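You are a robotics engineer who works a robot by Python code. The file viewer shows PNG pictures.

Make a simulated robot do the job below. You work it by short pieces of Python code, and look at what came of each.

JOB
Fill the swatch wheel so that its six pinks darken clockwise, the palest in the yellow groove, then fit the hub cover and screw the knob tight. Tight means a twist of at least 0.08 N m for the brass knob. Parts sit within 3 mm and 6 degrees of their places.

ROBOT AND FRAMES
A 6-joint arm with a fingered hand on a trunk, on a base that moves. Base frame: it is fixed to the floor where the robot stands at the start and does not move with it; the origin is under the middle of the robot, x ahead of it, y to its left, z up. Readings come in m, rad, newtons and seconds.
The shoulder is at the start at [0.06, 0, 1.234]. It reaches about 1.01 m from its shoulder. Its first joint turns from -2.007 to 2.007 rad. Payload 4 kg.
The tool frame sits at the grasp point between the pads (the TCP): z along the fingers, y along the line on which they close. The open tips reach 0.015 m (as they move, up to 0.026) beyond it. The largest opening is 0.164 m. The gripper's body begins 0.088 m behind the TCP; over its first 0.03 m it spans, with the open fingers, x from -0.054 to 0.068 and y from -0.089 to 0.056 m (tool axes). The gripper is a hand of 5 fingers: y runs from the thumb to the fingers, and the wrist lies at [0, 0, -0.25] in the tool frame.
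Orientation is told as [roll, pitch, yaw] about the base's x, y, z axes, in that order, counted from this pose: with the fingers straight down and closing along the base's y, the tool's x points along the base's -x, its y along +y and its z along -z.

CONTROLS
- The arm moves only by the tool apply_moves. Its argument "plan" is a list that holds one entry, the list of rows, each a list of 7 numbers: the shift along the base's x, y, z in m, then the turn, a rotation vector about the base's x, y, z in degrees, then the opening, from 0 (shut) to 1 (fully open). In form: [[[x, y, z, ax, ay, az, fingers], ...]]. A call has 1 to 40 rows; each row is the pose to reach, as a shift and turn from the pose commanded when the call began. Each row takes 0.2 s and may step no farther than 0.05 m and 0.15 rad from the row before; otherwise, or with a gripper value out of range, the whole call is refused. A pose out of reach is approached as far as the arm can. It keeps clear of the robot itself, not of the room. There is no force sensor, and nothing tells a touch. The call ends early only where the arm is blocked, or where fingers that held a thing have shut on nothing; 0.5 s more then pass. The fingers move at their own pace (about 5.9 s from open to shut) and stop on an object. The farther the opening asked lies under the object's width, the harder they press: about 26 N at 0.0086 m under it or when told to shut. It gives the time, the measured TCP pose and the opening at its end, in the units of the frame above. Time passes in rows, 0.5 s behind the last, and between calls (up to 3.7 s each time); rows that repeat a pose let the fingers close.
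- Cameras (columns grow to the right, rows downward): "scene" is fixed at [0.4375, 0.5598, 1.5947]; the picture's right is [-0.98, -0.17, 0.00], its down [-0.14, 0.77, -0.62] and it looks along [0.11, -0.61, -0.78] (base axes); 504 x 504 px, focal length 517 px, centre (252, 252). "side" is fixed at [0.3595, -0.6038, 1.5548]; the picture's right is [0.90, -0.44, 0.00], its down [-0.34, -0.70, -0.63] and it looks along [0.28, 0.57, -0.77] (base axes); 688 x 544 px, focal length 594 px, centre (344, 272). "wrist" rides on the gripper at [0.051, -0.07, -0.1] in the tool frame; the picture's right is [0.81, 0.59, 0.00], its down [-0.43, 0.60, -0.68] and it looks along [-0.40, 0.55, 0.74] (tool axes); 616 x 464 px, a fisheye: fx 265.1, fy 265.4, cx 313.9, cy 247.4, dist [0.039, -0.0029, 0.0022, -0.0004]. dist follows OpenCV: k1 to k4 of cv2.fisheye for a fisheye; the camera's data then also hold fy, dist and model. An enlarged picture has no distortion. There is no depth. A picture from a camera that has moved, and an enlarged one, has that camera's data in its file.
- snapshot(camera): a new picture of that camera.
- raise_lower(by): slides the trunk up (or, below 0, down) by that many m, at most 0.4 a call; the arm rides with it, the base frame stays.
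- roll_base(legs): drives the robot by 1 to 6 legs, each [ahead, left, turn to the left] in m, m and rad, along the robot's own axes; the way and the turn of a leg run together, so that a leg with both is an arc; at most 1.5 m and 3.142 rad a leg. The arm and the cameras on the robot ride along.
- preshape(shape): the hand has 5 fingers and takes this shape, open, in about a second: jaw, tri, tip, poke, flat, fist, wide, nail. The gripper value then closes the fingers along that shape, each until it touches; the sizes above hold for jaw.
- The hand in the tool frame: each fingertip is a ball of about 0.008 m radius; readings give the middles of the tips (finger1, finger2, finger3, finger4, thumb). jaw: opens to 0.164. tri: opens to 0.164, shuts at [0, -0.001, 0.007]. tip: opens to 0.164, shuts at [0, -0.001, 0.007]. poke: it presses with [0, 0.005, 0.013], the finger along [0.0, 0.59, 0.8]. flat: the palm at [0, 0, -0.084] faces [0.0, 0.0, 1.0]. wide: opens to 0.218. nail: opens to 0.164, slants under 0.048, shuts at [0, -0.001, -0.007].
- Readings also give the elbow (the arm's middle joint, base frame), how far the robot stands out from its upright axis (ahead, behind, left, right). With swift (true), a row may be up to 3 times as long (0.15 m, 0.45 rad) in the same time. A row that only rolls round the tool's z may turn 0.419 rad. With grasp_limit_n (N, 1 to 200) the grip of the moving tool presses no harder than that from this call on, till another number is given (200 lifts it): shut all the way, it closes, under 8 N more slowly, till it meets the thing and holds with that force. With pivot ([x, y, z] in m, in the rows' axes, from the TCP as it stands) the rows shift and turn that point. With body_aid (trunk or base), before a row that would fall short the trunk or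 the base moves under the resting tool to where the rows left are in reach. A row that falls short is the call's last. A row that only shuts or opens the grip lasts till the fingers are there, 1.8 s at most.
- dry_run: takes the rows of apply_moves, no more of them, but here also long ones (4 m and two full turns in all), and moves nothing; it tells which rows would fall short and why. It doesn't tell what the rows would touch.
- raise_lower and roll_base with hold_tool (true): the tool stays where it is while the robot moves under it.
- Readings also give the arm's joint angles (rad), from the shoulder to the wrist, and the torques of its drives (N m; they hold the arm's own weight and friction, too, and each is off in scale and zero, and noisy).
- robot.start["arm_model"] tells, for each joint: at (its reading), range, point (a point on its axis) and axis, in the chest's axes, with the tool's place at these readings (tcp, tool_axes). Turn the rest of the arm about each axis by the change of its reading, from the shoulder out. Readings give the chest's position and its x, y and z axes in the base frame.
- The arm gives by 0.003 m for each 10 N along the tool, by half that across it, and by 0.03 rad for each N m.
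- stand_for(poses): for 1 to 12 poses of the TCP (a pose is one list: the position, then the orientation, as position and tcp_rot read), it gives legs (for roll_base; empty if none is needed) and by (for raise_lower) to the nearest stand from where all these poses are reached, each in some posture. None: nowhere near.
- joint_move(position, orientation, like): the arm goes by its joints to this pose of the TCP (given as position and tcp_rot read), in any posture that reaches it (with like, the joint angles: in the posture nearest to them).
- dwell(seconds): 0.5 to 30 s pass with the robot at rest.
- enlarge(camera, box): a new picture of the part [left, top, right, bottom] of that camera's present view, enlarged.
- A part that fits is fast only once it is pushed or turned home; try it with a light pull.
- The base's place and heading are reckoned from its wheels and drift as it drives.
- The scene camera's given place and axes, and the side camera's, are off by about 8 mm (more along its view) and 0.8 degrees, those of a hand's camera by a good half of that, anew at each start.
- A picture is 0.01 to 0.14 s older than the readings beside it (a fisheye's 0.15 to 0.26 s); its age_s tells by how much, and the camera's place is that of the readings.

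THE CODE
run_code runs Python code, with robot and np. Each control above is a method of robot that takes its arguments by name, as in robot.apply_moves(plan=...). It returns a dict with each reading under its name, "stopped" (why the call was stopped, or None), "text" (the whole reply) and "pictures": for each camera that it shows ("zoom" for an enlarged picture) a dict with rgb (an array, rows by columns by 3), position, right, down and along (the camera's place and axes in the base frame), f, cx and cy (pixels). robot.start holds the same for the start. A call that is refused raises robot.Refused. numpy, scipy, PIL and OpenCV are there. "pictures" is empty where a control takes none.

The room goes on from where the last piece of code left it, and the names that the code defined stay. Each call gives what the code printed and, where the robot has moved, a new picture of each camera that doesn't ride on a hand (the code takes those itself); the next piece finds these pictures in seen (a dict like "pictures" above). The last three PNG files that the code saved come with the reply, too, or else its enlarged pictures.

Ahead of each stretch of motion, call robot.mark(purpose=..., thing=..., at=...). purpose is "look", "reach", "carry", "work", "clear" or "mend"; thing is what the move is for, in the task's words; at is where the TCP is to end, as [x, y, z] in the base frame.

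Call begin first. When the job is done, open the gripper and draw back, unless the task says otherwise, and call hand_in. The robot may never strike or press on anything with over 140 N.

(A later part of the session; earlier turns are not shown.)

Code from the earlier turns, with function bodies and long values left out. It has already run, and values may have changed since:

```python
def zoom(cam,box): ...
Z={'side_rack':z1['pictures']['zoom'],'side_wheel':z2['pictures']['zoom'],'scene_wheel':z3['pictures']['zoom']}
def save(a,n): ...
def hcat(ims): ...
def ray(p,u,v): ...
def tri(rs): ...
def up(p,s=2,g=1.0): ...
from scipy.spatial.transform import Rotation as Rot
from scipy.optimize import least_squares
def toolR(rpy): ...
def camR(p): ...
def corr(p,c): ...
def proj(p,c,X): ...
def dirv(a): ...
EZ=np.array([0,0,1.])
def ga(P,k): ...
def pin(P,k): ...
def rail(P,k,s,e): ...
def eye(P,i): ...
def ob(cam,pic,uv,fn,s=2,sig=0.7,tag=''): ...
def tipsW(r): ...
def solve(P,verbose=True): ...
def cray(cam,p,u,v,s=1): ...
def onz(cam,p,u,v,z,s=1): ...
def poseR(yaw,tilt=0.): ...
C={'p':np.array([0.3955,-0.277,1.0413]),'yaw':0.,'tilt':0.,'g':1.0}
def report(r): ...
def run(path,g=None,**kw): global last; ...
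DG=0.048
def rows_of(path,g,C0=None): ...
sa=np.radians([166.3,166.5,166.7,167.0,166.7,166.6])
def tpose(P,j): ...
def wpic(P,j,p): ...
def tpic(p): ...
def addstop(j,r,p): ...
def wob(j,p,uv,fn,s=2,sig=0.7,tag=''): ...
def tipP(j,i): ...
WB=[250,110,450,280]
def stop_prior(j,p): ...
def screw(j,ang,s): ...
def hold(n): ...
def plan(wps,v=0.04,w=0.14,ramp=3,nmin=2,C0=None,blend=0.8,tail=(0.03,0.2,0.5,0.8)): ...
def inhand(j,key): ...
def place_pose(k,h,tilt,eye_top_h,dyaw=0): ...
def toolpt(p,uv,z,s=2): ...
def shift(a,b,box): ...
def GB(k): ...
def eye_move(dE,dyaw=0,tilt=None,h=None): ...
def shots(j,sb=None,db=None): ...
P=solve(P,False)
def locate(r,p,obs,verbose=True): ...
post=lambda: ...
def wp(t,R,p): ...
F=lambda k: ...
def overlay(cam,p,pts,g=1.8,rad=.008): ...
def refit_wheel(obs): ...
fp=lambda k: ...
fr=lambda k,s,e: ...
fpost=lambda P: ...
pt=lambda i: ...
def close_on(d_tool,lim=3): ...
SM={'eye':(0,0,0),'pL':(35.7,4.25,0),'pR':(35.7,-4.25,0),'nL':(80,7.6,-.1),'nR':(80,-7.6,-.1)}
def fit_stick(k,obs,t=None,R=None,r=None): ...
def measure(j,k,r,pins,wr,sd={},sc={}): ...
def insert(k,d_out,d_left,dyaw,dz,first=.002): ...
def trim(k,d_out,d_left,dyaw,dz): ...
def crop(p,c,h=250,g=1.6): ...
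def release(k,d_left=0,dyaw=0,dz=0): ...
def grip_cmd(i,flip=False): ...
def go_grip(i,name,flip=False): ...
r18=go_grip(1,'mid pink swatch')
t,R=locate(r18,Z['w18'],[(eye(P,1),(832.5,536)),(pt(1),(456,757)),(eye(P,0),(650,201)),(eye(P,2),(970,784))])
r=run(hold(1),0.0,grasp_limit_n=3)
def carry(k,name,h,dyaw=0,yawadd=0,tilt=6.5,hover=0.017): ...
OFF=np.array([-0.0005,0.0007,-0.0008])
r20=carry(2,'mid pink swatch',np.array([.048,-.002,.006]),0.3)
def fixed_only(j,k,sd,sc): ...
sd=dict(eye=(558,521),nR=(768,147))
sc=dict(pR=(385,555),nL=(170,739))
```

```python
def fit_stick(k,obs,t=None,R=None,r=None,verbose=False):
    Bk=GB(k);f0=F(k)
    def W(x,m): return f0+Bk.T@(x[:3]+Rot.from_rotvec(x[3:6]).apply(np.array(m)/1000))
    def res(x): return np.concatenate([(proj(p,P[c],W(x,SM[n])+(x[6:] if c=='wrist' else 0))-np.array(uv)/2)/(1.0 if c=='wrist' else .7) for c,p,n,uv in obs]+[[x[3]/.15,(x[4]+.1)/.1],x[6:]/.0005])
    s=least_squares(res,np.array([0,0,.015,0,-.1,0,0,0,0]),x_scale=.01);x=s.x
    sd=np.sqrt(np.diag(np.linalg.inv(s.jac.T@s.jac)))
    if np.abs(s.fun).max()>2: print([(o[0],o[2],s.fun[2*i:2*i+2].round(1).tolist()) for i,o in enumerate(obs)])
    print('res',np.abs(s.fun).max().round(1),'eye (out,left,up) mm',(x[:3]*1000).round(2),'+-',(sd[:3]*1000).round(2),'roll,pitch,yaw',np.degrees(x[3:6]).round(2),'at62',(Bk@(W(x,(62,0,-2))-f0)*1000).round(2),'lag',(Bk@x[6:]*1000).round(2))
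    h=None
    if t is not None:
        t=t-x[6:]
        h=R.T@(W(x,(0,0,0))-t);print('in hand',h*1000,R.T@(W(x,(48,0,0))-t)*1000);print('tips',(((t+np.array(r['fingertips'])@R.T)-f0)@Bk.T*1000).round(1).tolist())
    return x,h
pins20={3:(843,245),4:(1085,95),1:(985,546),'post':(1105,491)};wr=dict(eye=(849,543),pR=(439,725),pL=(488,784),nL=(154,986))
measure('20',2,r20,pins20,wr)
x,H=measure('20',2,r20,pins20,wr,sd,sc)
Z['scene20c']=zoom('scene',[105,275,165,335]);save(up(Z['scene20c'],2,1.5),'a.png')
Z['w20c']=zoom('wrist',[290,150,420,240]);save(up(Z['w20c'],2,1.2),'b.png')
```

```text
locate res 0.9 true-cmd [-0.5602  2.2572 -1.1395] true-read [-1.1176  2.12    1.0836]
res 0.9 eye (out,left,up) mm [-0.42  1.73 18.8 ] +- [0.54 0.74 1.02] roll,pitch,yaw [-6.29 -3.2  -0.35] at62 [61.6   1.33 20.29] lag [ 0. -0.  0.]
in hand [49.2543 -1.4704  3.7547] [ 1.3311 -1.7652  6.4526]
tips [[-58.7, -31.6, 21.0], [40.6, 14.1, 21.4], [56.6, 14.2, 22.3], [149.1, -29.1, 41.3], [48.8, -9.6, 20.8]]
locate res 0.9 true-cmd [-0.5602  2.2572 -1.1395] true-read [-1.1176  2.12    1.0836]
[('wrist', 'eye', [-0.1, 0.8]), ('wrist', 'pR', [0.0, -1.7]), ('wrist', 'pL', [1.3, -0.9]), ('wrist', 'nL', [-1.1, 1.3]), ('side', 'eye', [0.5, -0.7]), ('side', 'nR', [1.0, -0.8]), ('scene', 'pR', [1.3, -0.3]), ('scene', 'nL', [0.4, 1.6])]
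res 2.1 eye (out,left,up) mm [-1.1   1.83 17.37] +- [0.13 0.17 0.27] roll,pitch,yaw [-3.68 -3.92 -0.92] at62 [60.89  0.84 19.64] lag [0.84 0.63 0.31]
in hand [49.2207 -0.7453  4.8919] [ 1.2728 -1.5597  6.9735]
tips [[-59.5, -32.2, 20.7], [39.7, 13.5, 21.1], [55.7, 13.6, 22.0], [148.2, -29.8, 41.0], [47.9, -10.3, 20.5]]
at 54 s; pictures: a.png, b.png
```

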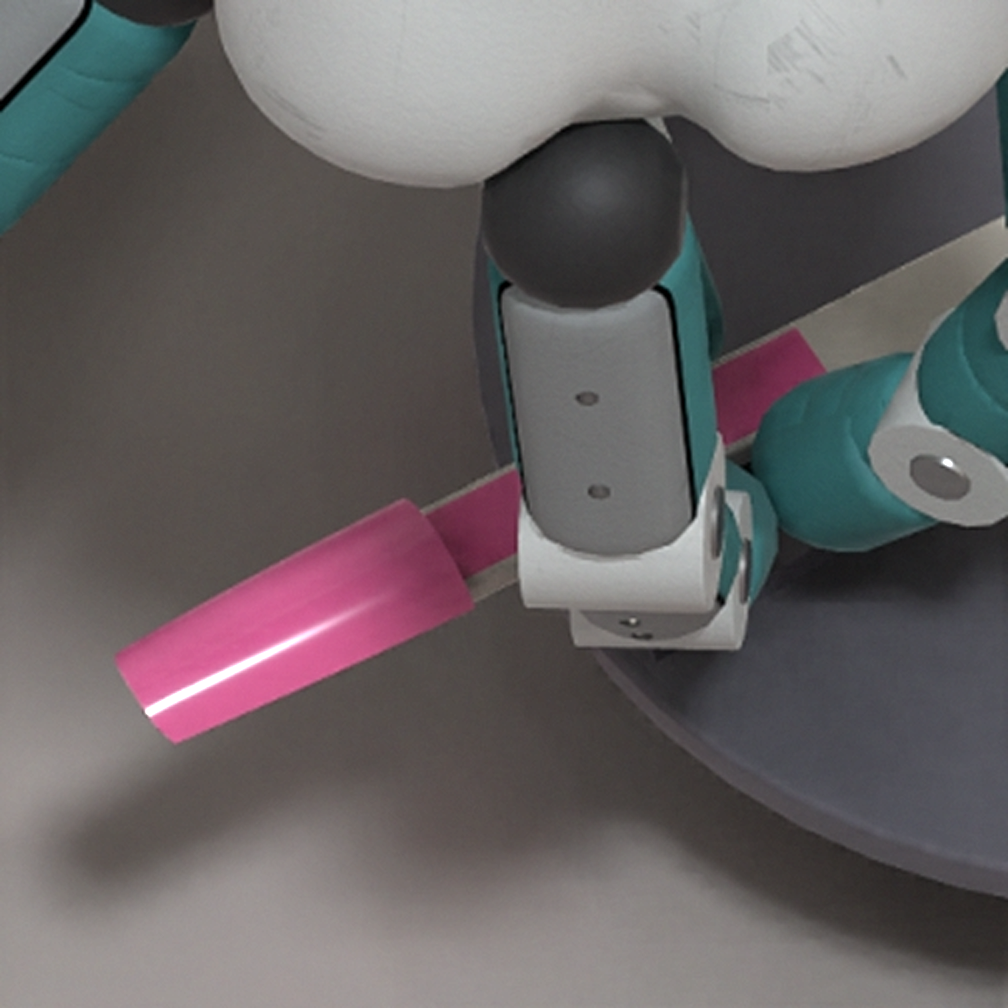

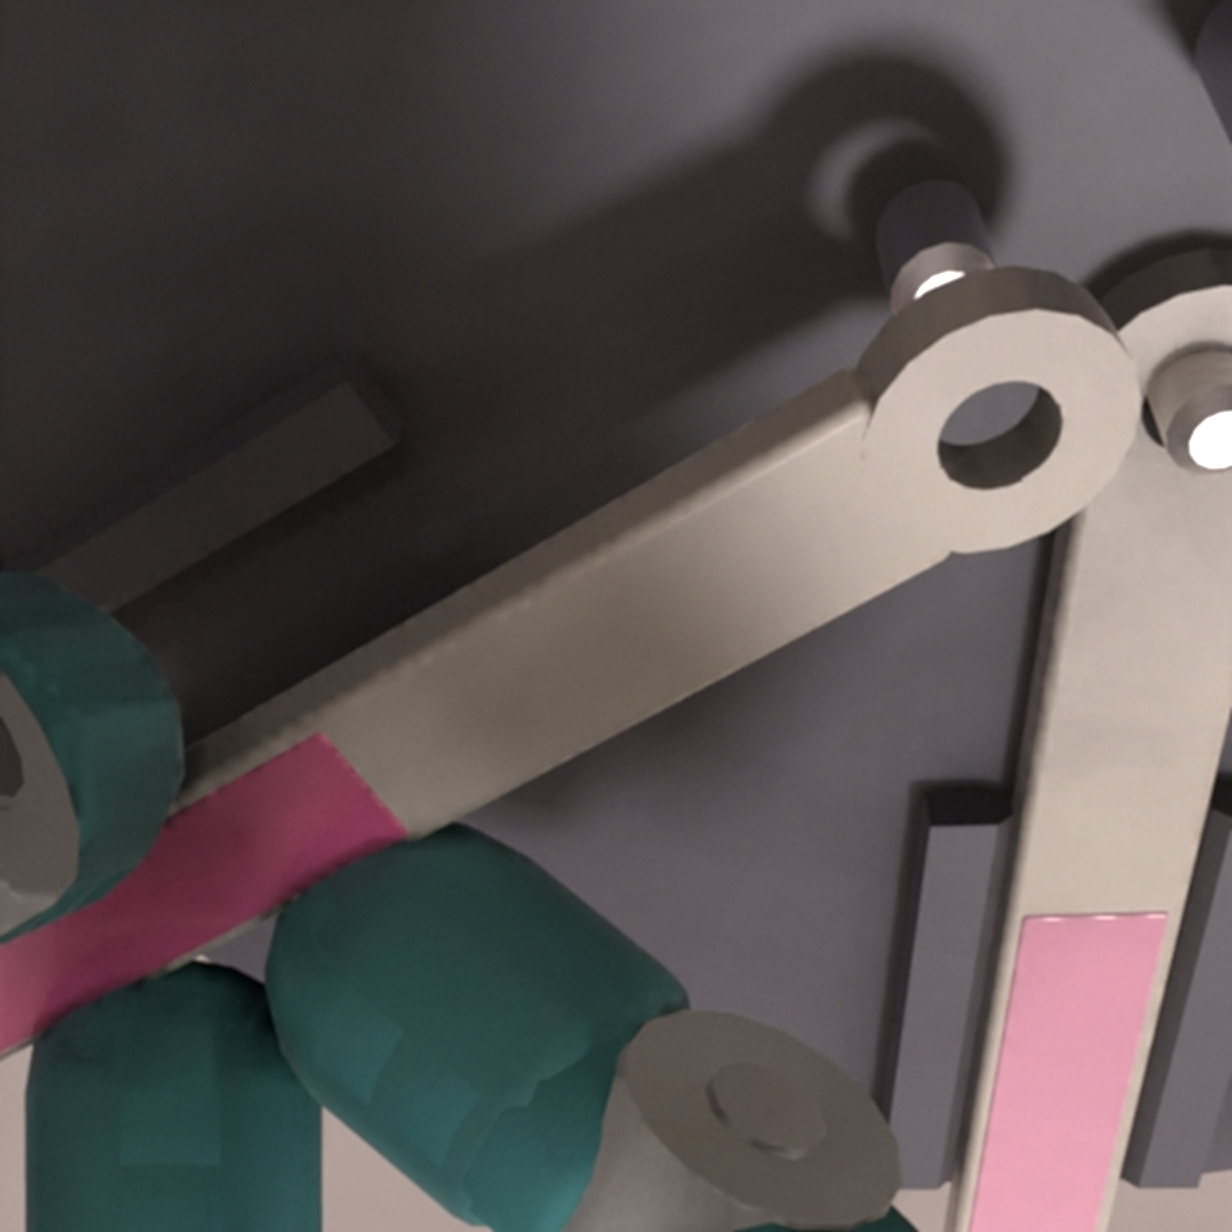

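```python
r21=insert(2,.0009,-.0017,0.75,.0085,first=.003)
shots('21',[118,245,208,335],[290,170,404,260])
```

```text
t 55.1 stopped None pos [0.7042, 0.1059, 0.8161] err mm [ 0.6745  1.2144 -1.5231] rot err [-0.27  0.16  0.16] open 0.0095
   q [-0.133, 1.131, 0.0, 1.299, 0.122, 0.63, -2.379] tau [-0.25, -24.91, -1.9, -7.19, 0.1, -0.02, 0.07]
at 55 s; pictures: scene, side, a.png, b.png, c.png
```

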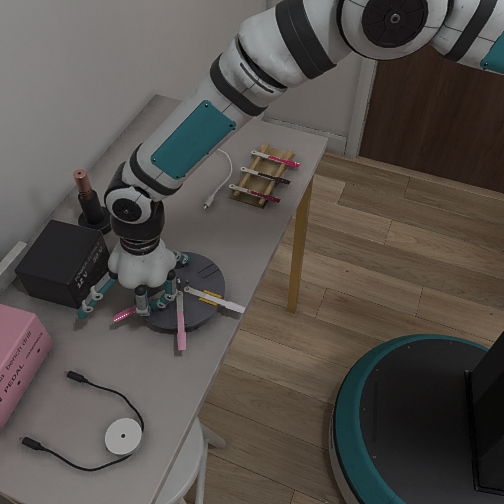

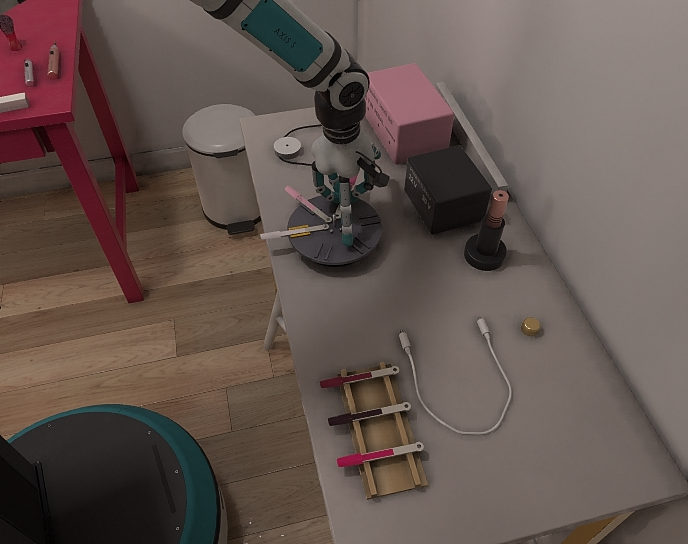

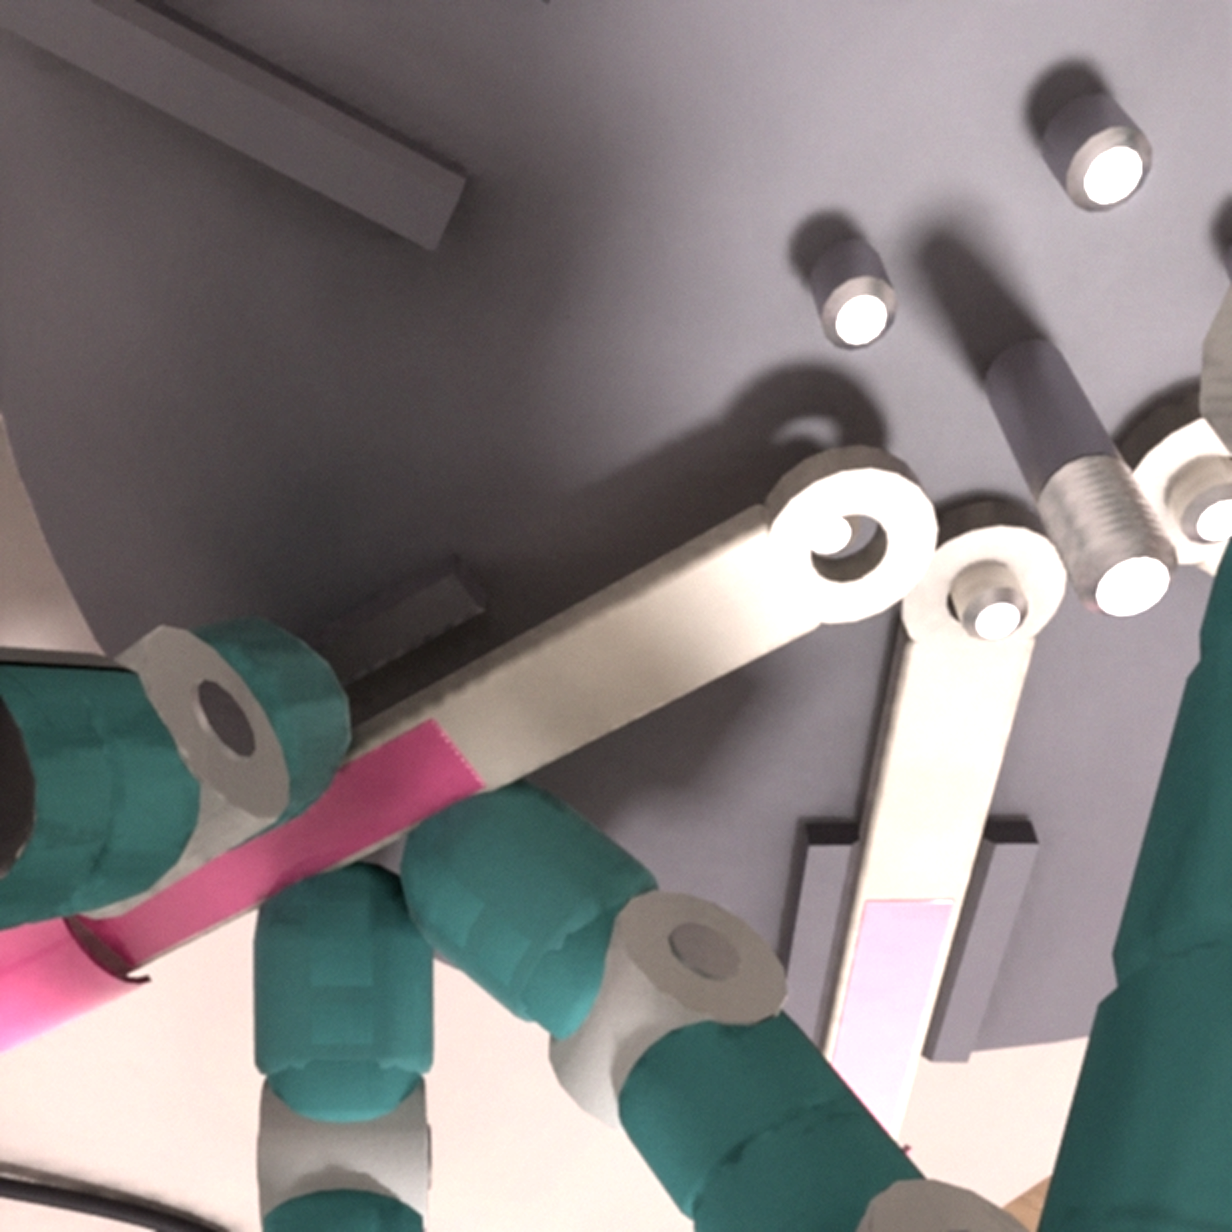

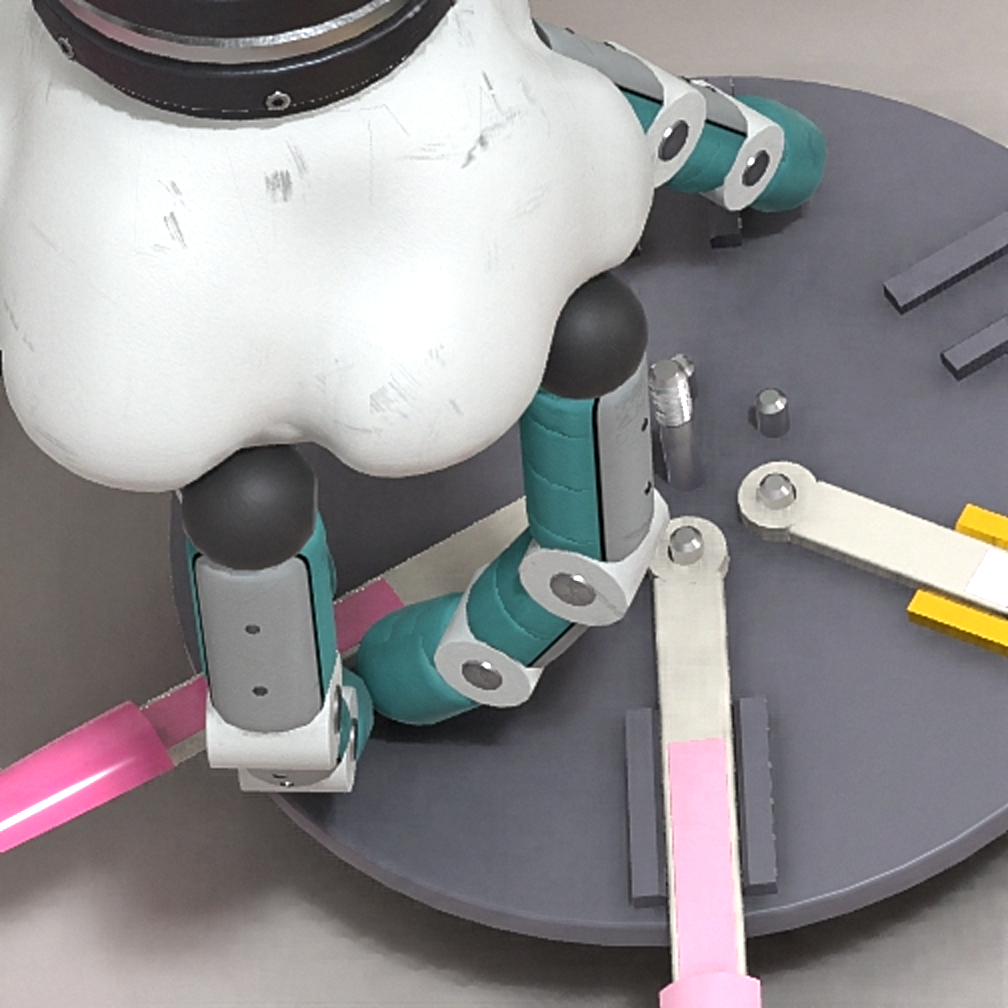

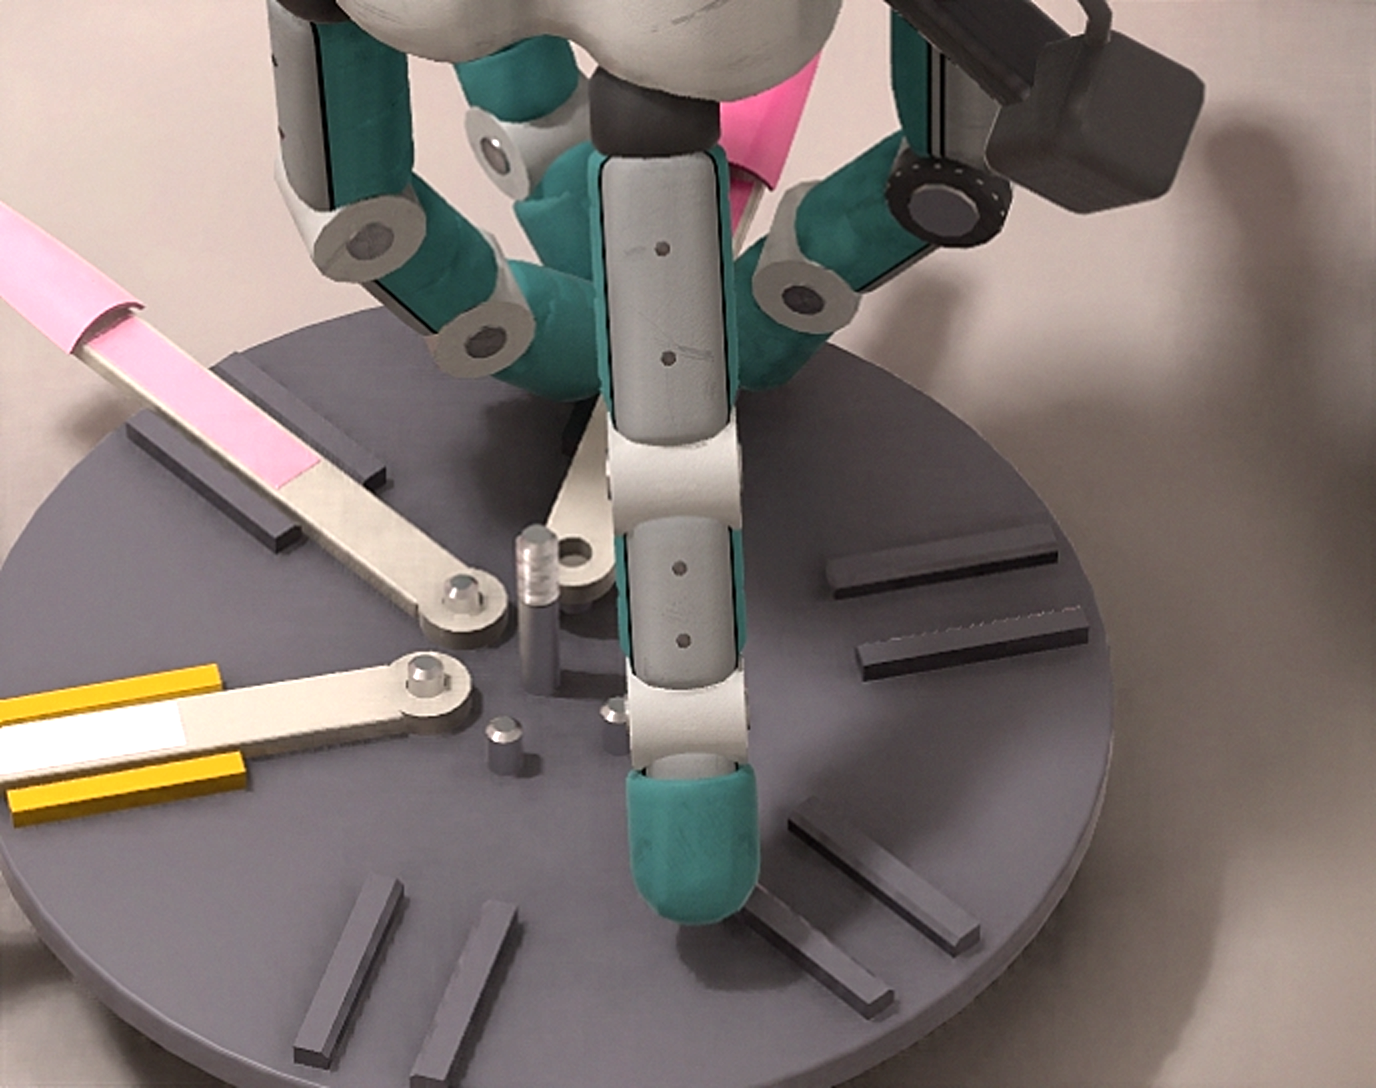

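```python
sd=dict(eye=(573,552),nR=(776,190));sc=dict(pR=(384,578),nL=(175,767))
fixed_only('21',2,sd,sc)
x,H=measure('21',2,r21,{3:(861,319),4:(1113,175),1:(998,621),2:(827,535),'post':(1132,586)},dict(eye=(849,548),pR=(436,720),pL=(486,786),nL=(150,978)),sd,sc)
```

```text
res 1.1 eye (out,left,up) mm [-0.52 -0.18 10.83] +- [0.14 0.2  0.29] roll,pitch,yaw [ 1.09 -2.31  0.04] at62 [61.51 -0.12 11.34] lag [0. 0. 0.]
locate res 0.9 true-cmd [-1.6505  0.6798 -0.1345] true-read [-2.3249 -0.5347  1.3886]
res 1.9 eye (out,left,up) mm [-0.61 -0.19 10.98] +- [0.13 0.17 0.27] roll,pitch,yaw [-0.55 -2.14 -0.01] at62 [61.42 -0.21 11.29] lag [-0.5   0.36  0.23]
in hand [48.9621 -0.8124  4.0633] [ 1.0956 -1.8348  7.4919]
tips [[-58.6, -35.2, 13.7], [39.8, 12.3, 13.7], [56.1, 11.8, 15.1], [149.2, -29.0, 33.3], [48.5, -11.3, 13.0]]
at 55 s; pictures: none, as the robot has not moved
```

```python
print(proj(Z['scene21'],P['scene'],tipsW(r21)[0])*2,proj(Z['side21'],P['side'],tipsW(r21)[0])*2)
q1=eye_move(GB(2).T@np.array([.0006,.0001,-.0003]));q2=eye_move(GB(2).T@np.array([.0006,.0001,-.002]),0,7.5)
r22=run(plan([q1,q2],v=0.001,w=0.012,ramp=1,tail=(0.02,0.3),blend=.2))
shots('22',[118,245,208,335],[290,170,404,260])
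```

```text
[767.281  170.7389] [699.172  870.6398]
t 56.1 stopped None pos [0.7032, 0.1055, 0.8166] err mm [-0.5436  0.4365  0.1374] rot err [-0.05  0.28  0.18] open 0.0095
   q [-0.129, 1.127, 0.0, 1.314, 0.15, 0.609, -2.407] tau [0.47, -24.34, -1.95, -6.98, 0.2, 0.02, 0.01]
at 56 s; pictures: scene, side, a.png, b.png, c.png
```

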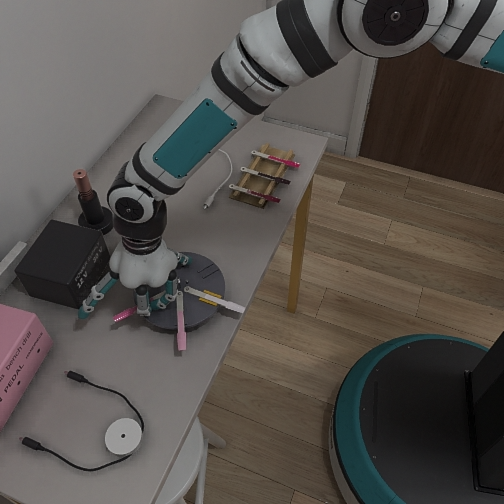

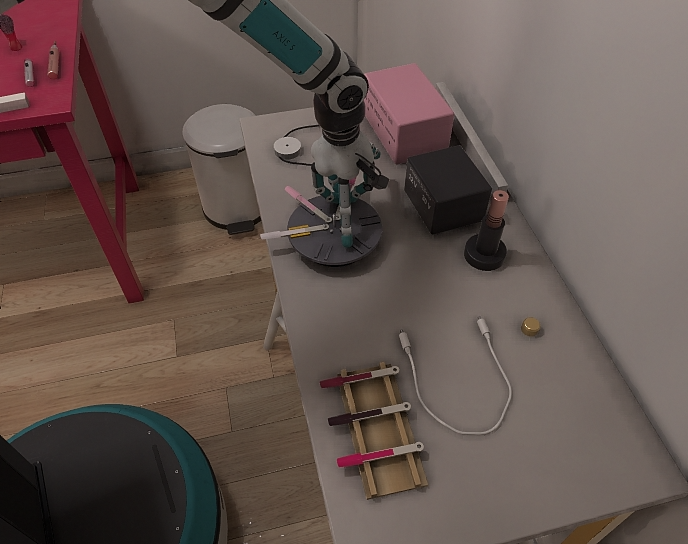

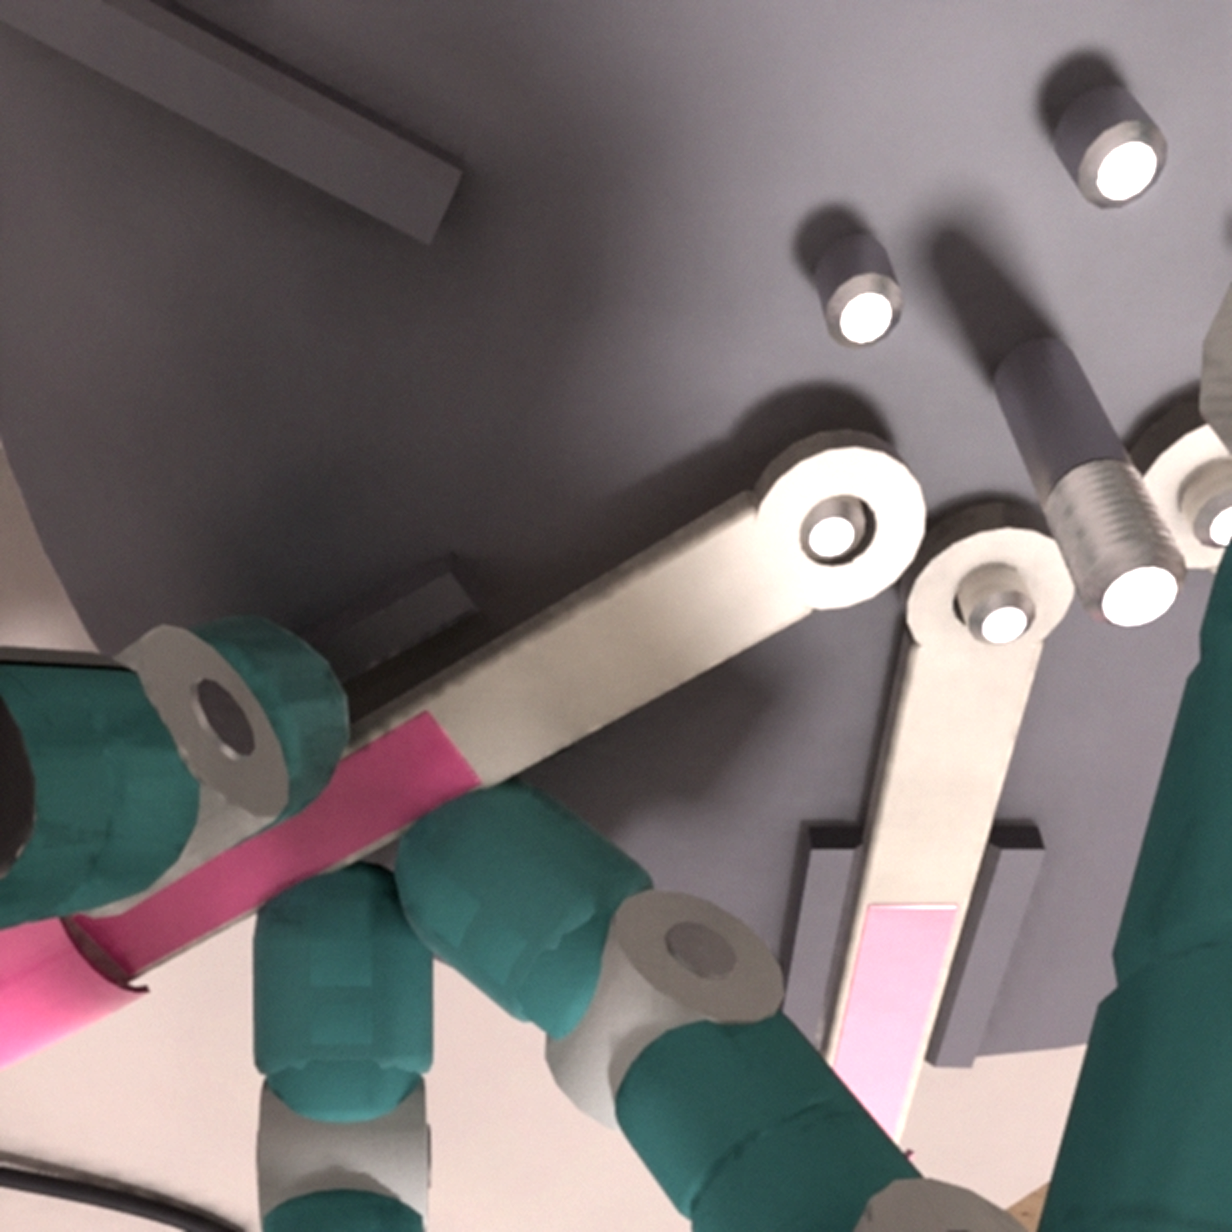

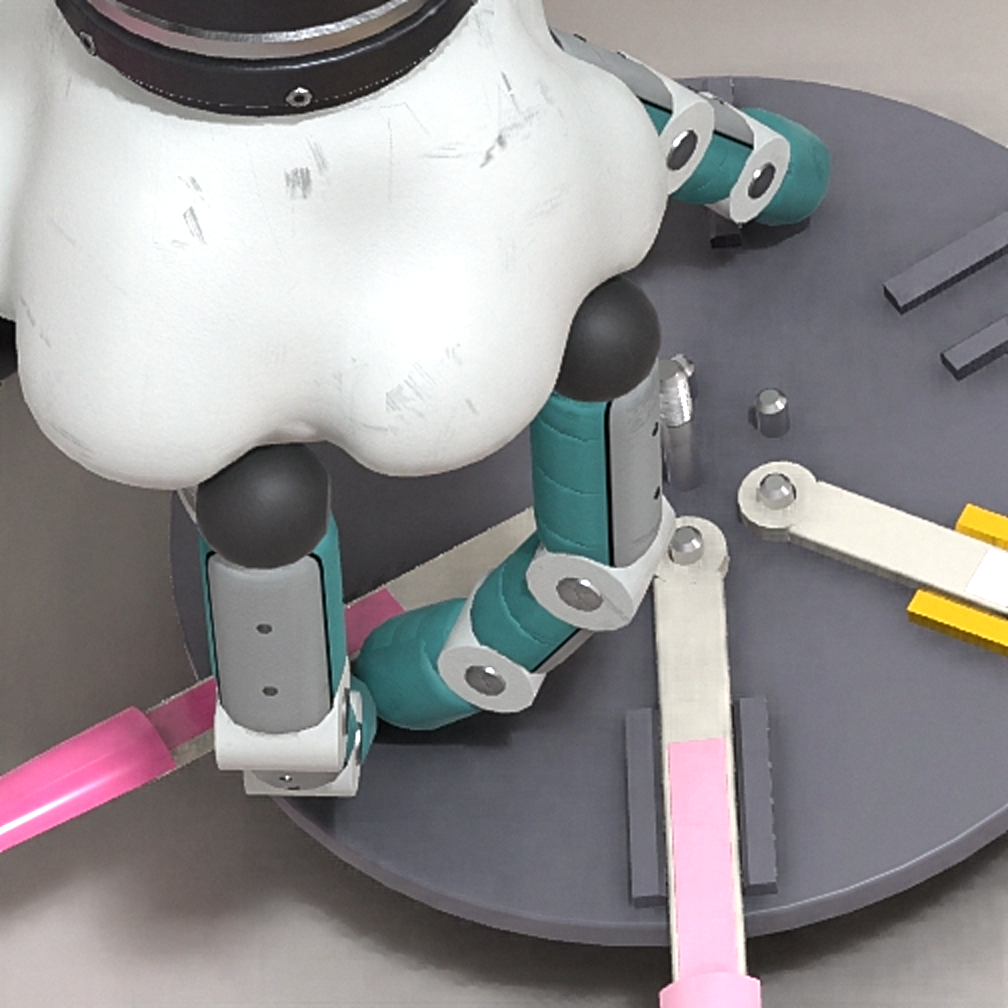

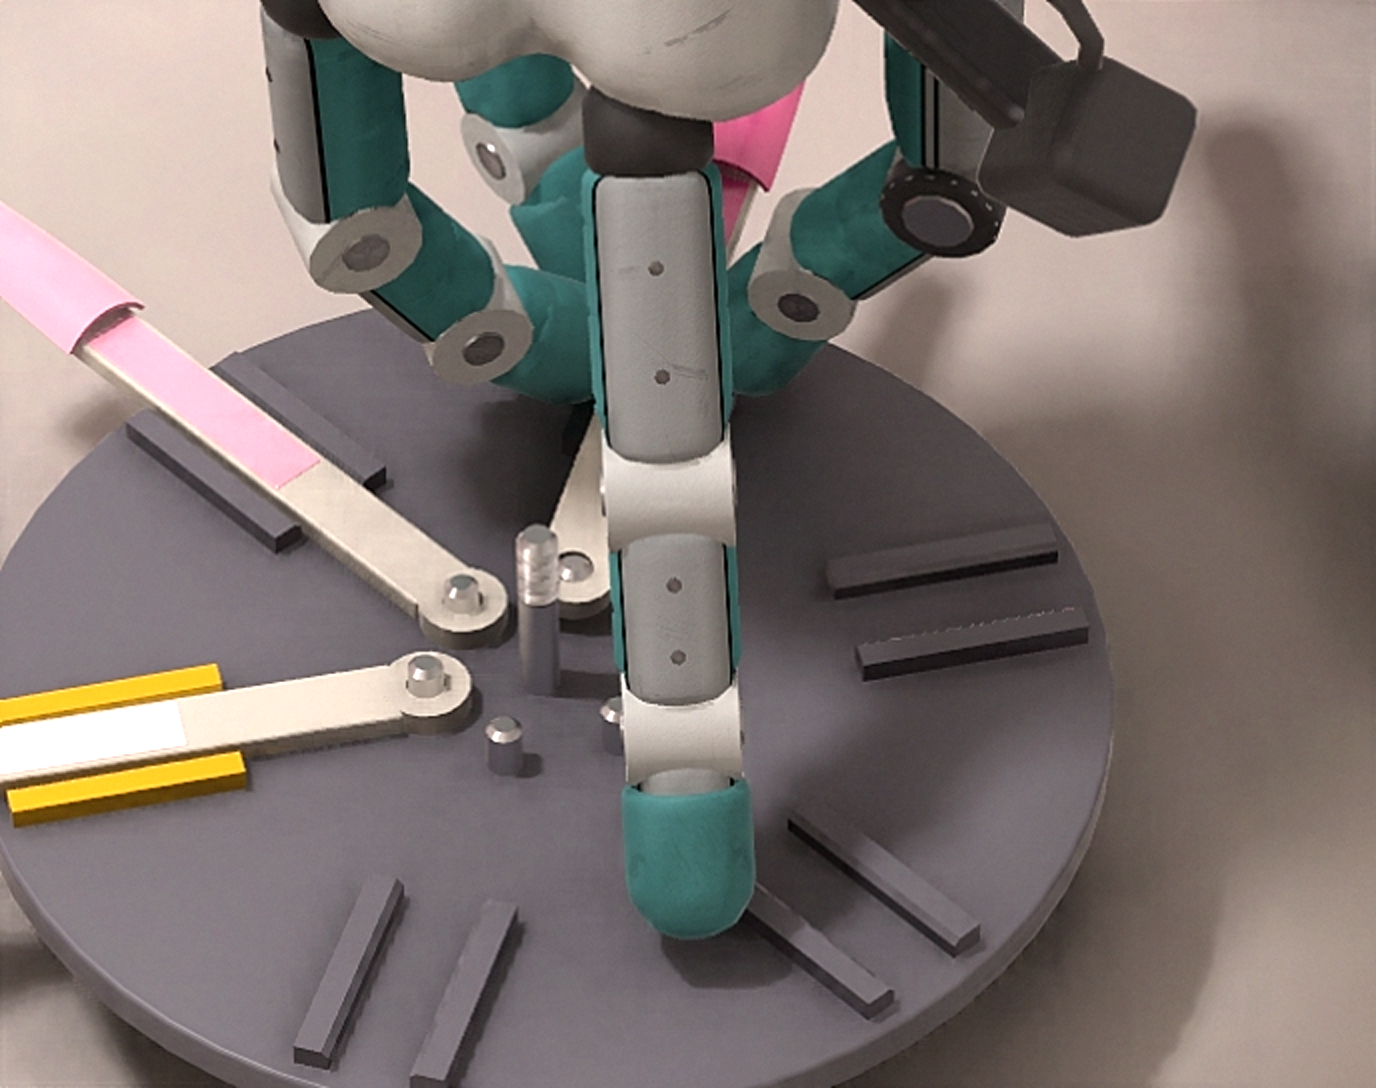

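```python
sd=dict(eye=(574,568),nR=(769,192));sc=dict(pR=(387,587),nL=(179,768))
x,H=measure('22',2,r22,{3:(866,318),4:(1127,171),1:(1004,624),2:(831,537),'post':(1139,596)},dict(eye=(838,530),pR=(429,711),pL=(482,783),nL=(149,990)),sd,sc)
def lat62(x): return (x[:3]+Rot.from_rotvec(x[3:6]).apply([.062,0,-.002]))[1]
dy=-np.degrees(lat62(x)/.062);print(dy);assert abs(dy)<1.2
r23=release(2,0,dy*0.8 if abs(dy)>.25 else 0)
shots('23',[118,245,208,335],[290,170,404,260])
```

```text
locate res 0.6 true-cmd [-2.2779  0.9718  0.0946] true-read [-1.7343  0.5354 -0.0428]
[('wrist', 'eye', [-0.5, 1.3]), ('wrist', 'pR', [0.6, -0.7]), ('wrist', 'pL', [0.5, -2.0]), ('wrist', 'nL', [-0.7, 1.0]), ('side', 'eye', [0.8, -0.5]), ('side', 'nR', [-0.1, -0.4]), ('scene', 'pR', [1.2, -0.1]), ('scene', 'nL', [-0.1, 0.4])]
res 2.0 eye (out,left,up) mm [-0.53 -0.38  7.7 ] +- [0.13 0.18 0.28] roll,pitch,yaw [ 5.71 -4.51  1.15] at62 [61.42  0.82 10.65] lag [0.07 0.21 0.44]
in hand [48.88   -1.9374  5.3745] [ 0.9324 -2.1735  7.6044]
tips [[-58.8, -34.3, 10.6], [40.0, 12.4, 13.0], [55.8, 12.7, 14.1], [148.6, -28.1, 33.8], [48.2, -10.4, 11.9]]
-0.7622896897481263
t 57.7 stopped None pos [0.7037, 0.1056, 0.8168] err mm [-0.4348  0.8616  0.3374] rot err [-0.04  0.12 -0.02] open 0.0178
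   q [-0.129, 1.126, 0.0, 1.318, 0.148, 0.602, -2.389] tau [0.06, -25.29, -1.88, -6.97, 0.15, -0.09, 0.05]
at 58 s; pictures: scene, side, a.png, b.png, c.png
```

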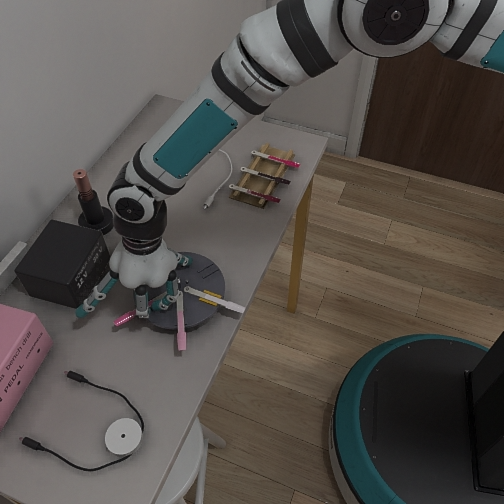

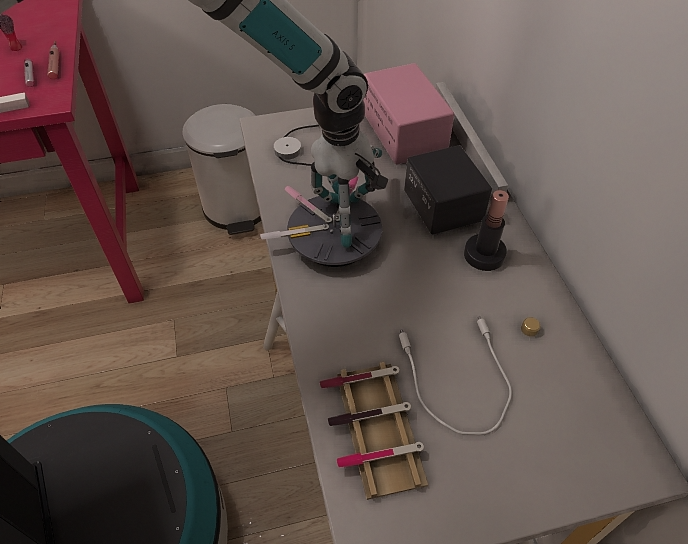

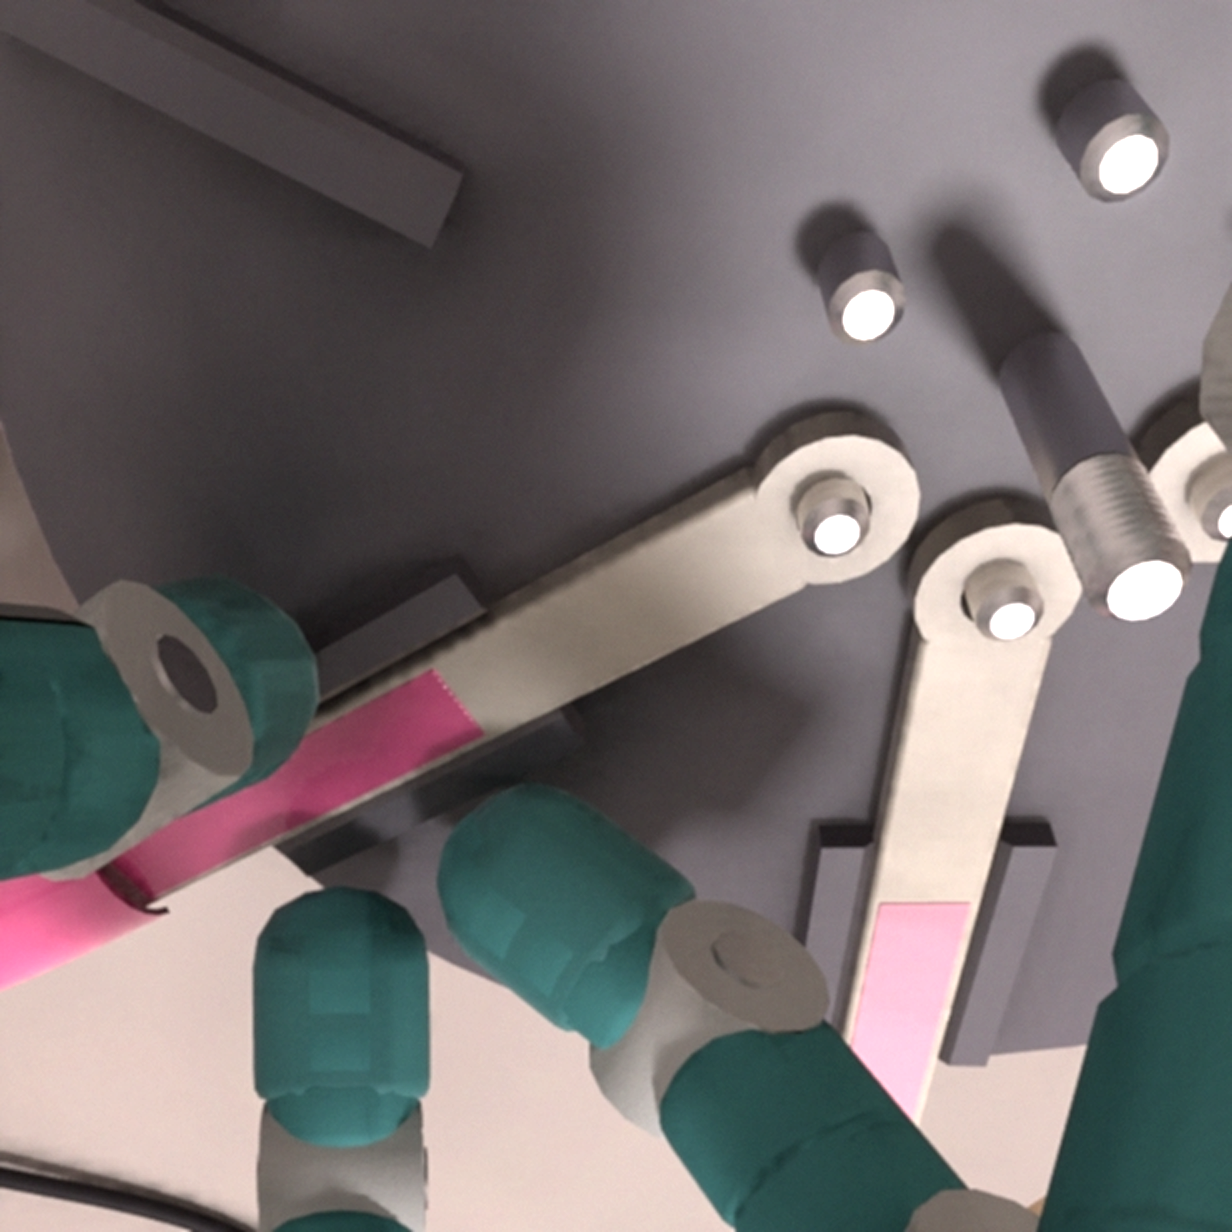

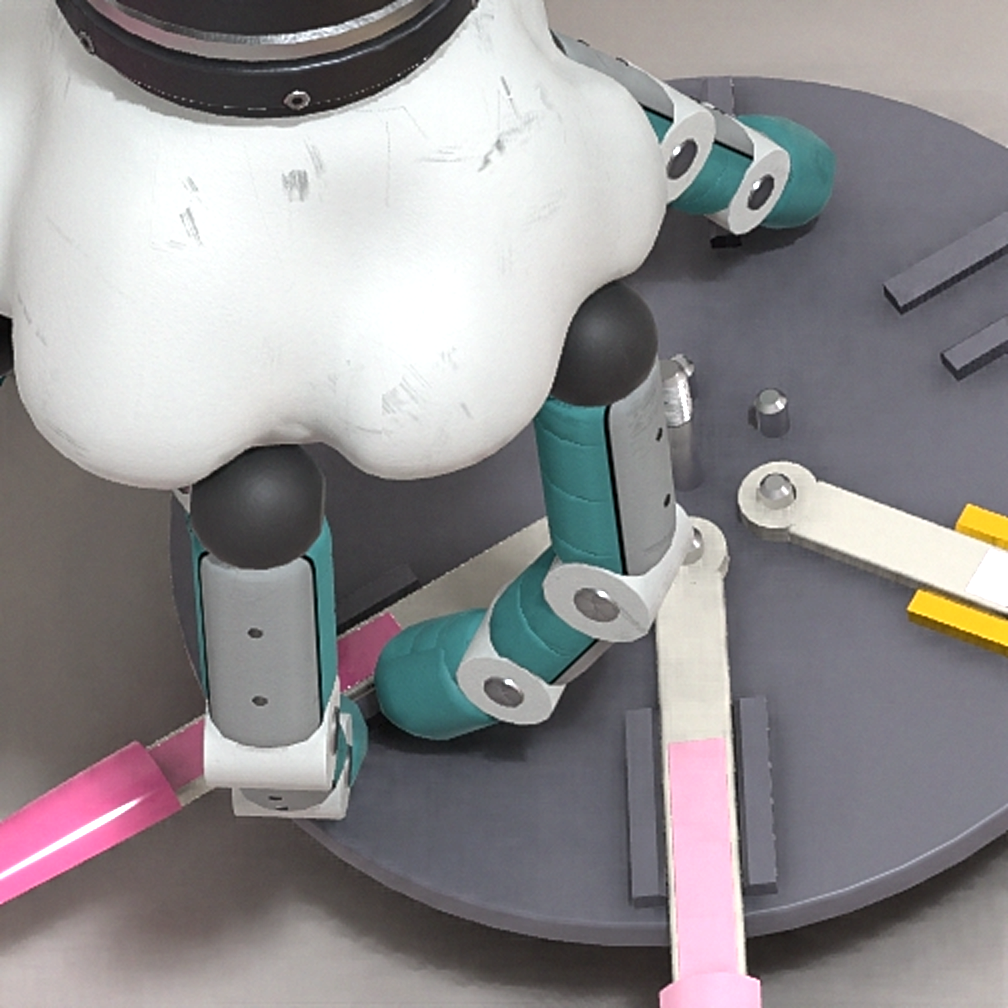

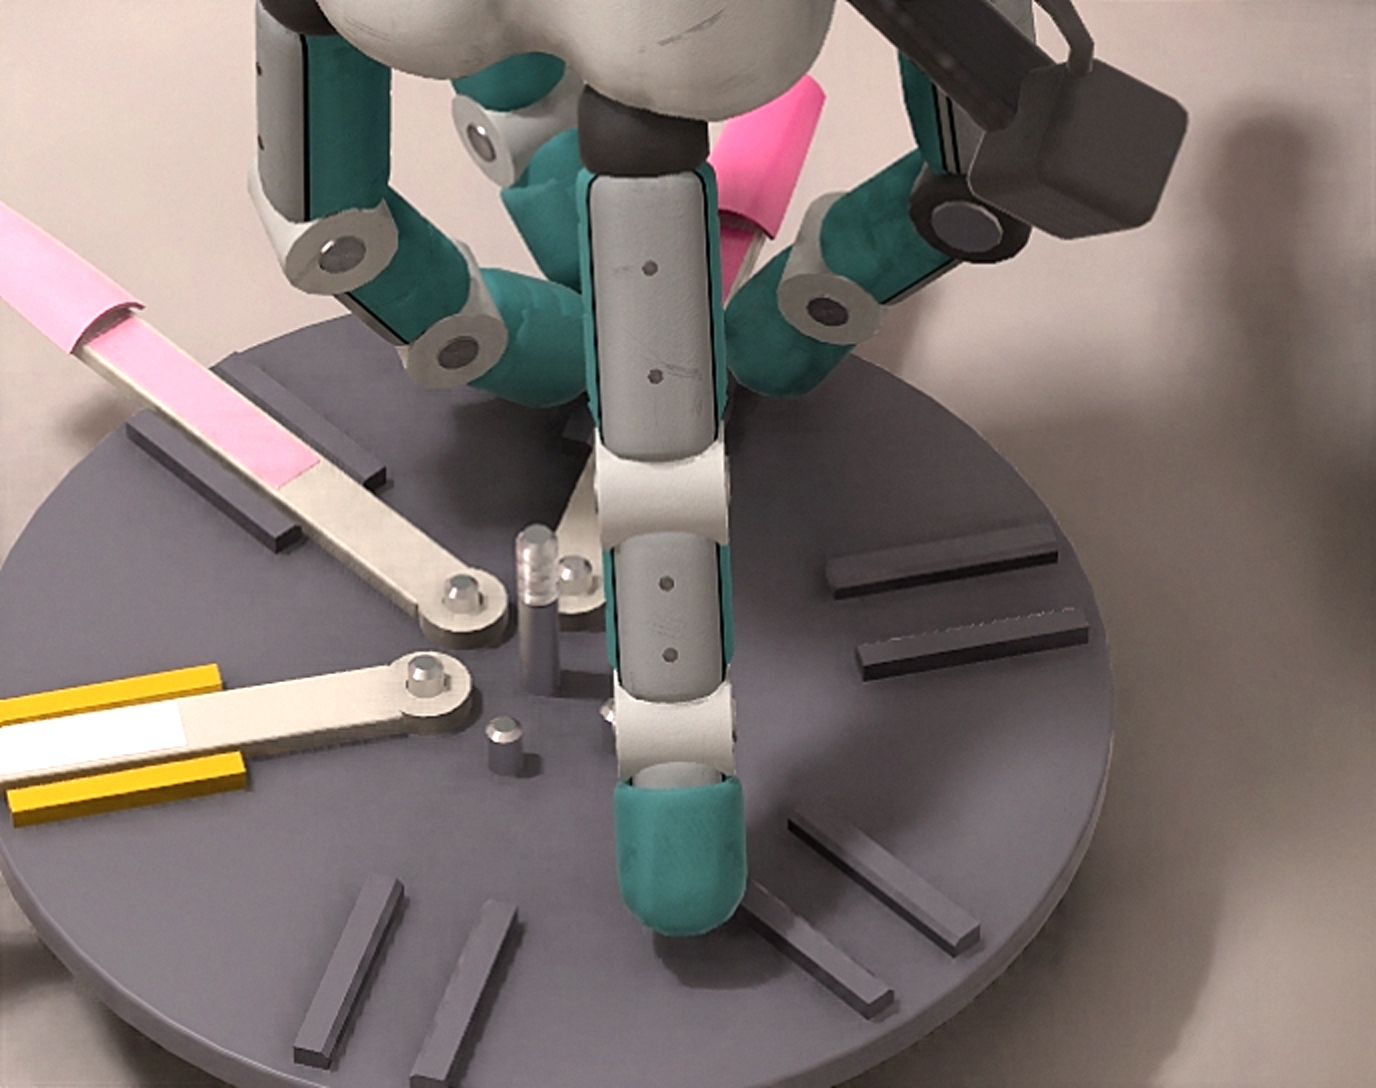

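```python
print(r23['fingertips'])
measure('23',2,r23,{3:(868,315),4:(1129,164),1:(1012,621),2:(837,534),'post':(1144,591)},dict(pR=(434,670),pL=(484,733),nL=(169,912)),dict(nR=(774,239)),dict(pR=(389,613),nL=(181,806)))
DG=0.0385
r24=go_grip(4,'magenta swatch');print(r24['fingertips'])
Z['w24']=zoom('wrist',WB);save(up(Z['w24'],2,1.3),'a.png')
Z['bs2']=zoom('side',[405,180,480,240]);Z['bc2']=zoom('scene',[70,215,130,275])
save(up(Z['bs2'],2,2.2),'b.png');save(up(Z['bc2'],2,2.2),'c.png')
```

```text
[[0.1077, -0.0351, -0.0058], [0.0104, 0.0142, 0.0064], [-0.0101, 0.0124, 0.0073], [-0.1049, -0.0335, -0.0042], [-0.0003, -0.0171, 0.0071]]
locate res 0.9 true-cmd [-1.9389  1.2016  0.0436] true-read [-1.504   0.34   -0.2937]
res 1.5 eye (out,left,up) mm [0.42 0.49 4.65] +- [0.15 0.35 0.66] roll,pitch,yaw [ 1.98  1.04 -0.27] at62 [62.38  0.28  1.52] lag [-0.04  0.15 -0.4 ]
in hand [48.9311 -1.2298  9.1102] [ 1.4531 -1.7618 16.1499]
tips [[-59.6, -33.8, 11.8], [38.2, 16.2, 12.3], [58.6, 14.5, 14.1], [151.5, -30.8, 37.6], [49.1, -15.1, 13.0]]
41
t 66.1 stopped None pos [0.5528, -0.3445, 0.7873] err mm [-1.1976 -1.098   0.2741] rot err [-0.14 -0.09  0.09] open 0.0169
   q [0.609, 1.134, 0.0, 1.396, -0.002, 0.609, 1.196] tau [-0.07, -24.76, -1.95, -6.11, 0.17, -0.04, 0.02]
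t 67.3 stopped None pos [0.5533, -0.3426, 0.7874] err mm [-0.6976  0.802   0.5839] rot err [-0.14 -0.09  0.09] open 0.0169
   q [0.607, 1.136, 0.0, 1.398, -0.002, 0.606, 1.197] tau [-0.17, -24.86, -1.91, -6.13, 0.09, -0.02, 0.1]
[[0.1093, -0.0351, -0.0071], [0.0096, 0.0136, 0.0071], [-0.0101, 0.0124, 0.0073], [-0.1089, -0.0358, -0.0059], [-0.0003, -0.0171, 0.0071]]
at 67 s; pictures: scene, side, a.png, b.png, c.png
```

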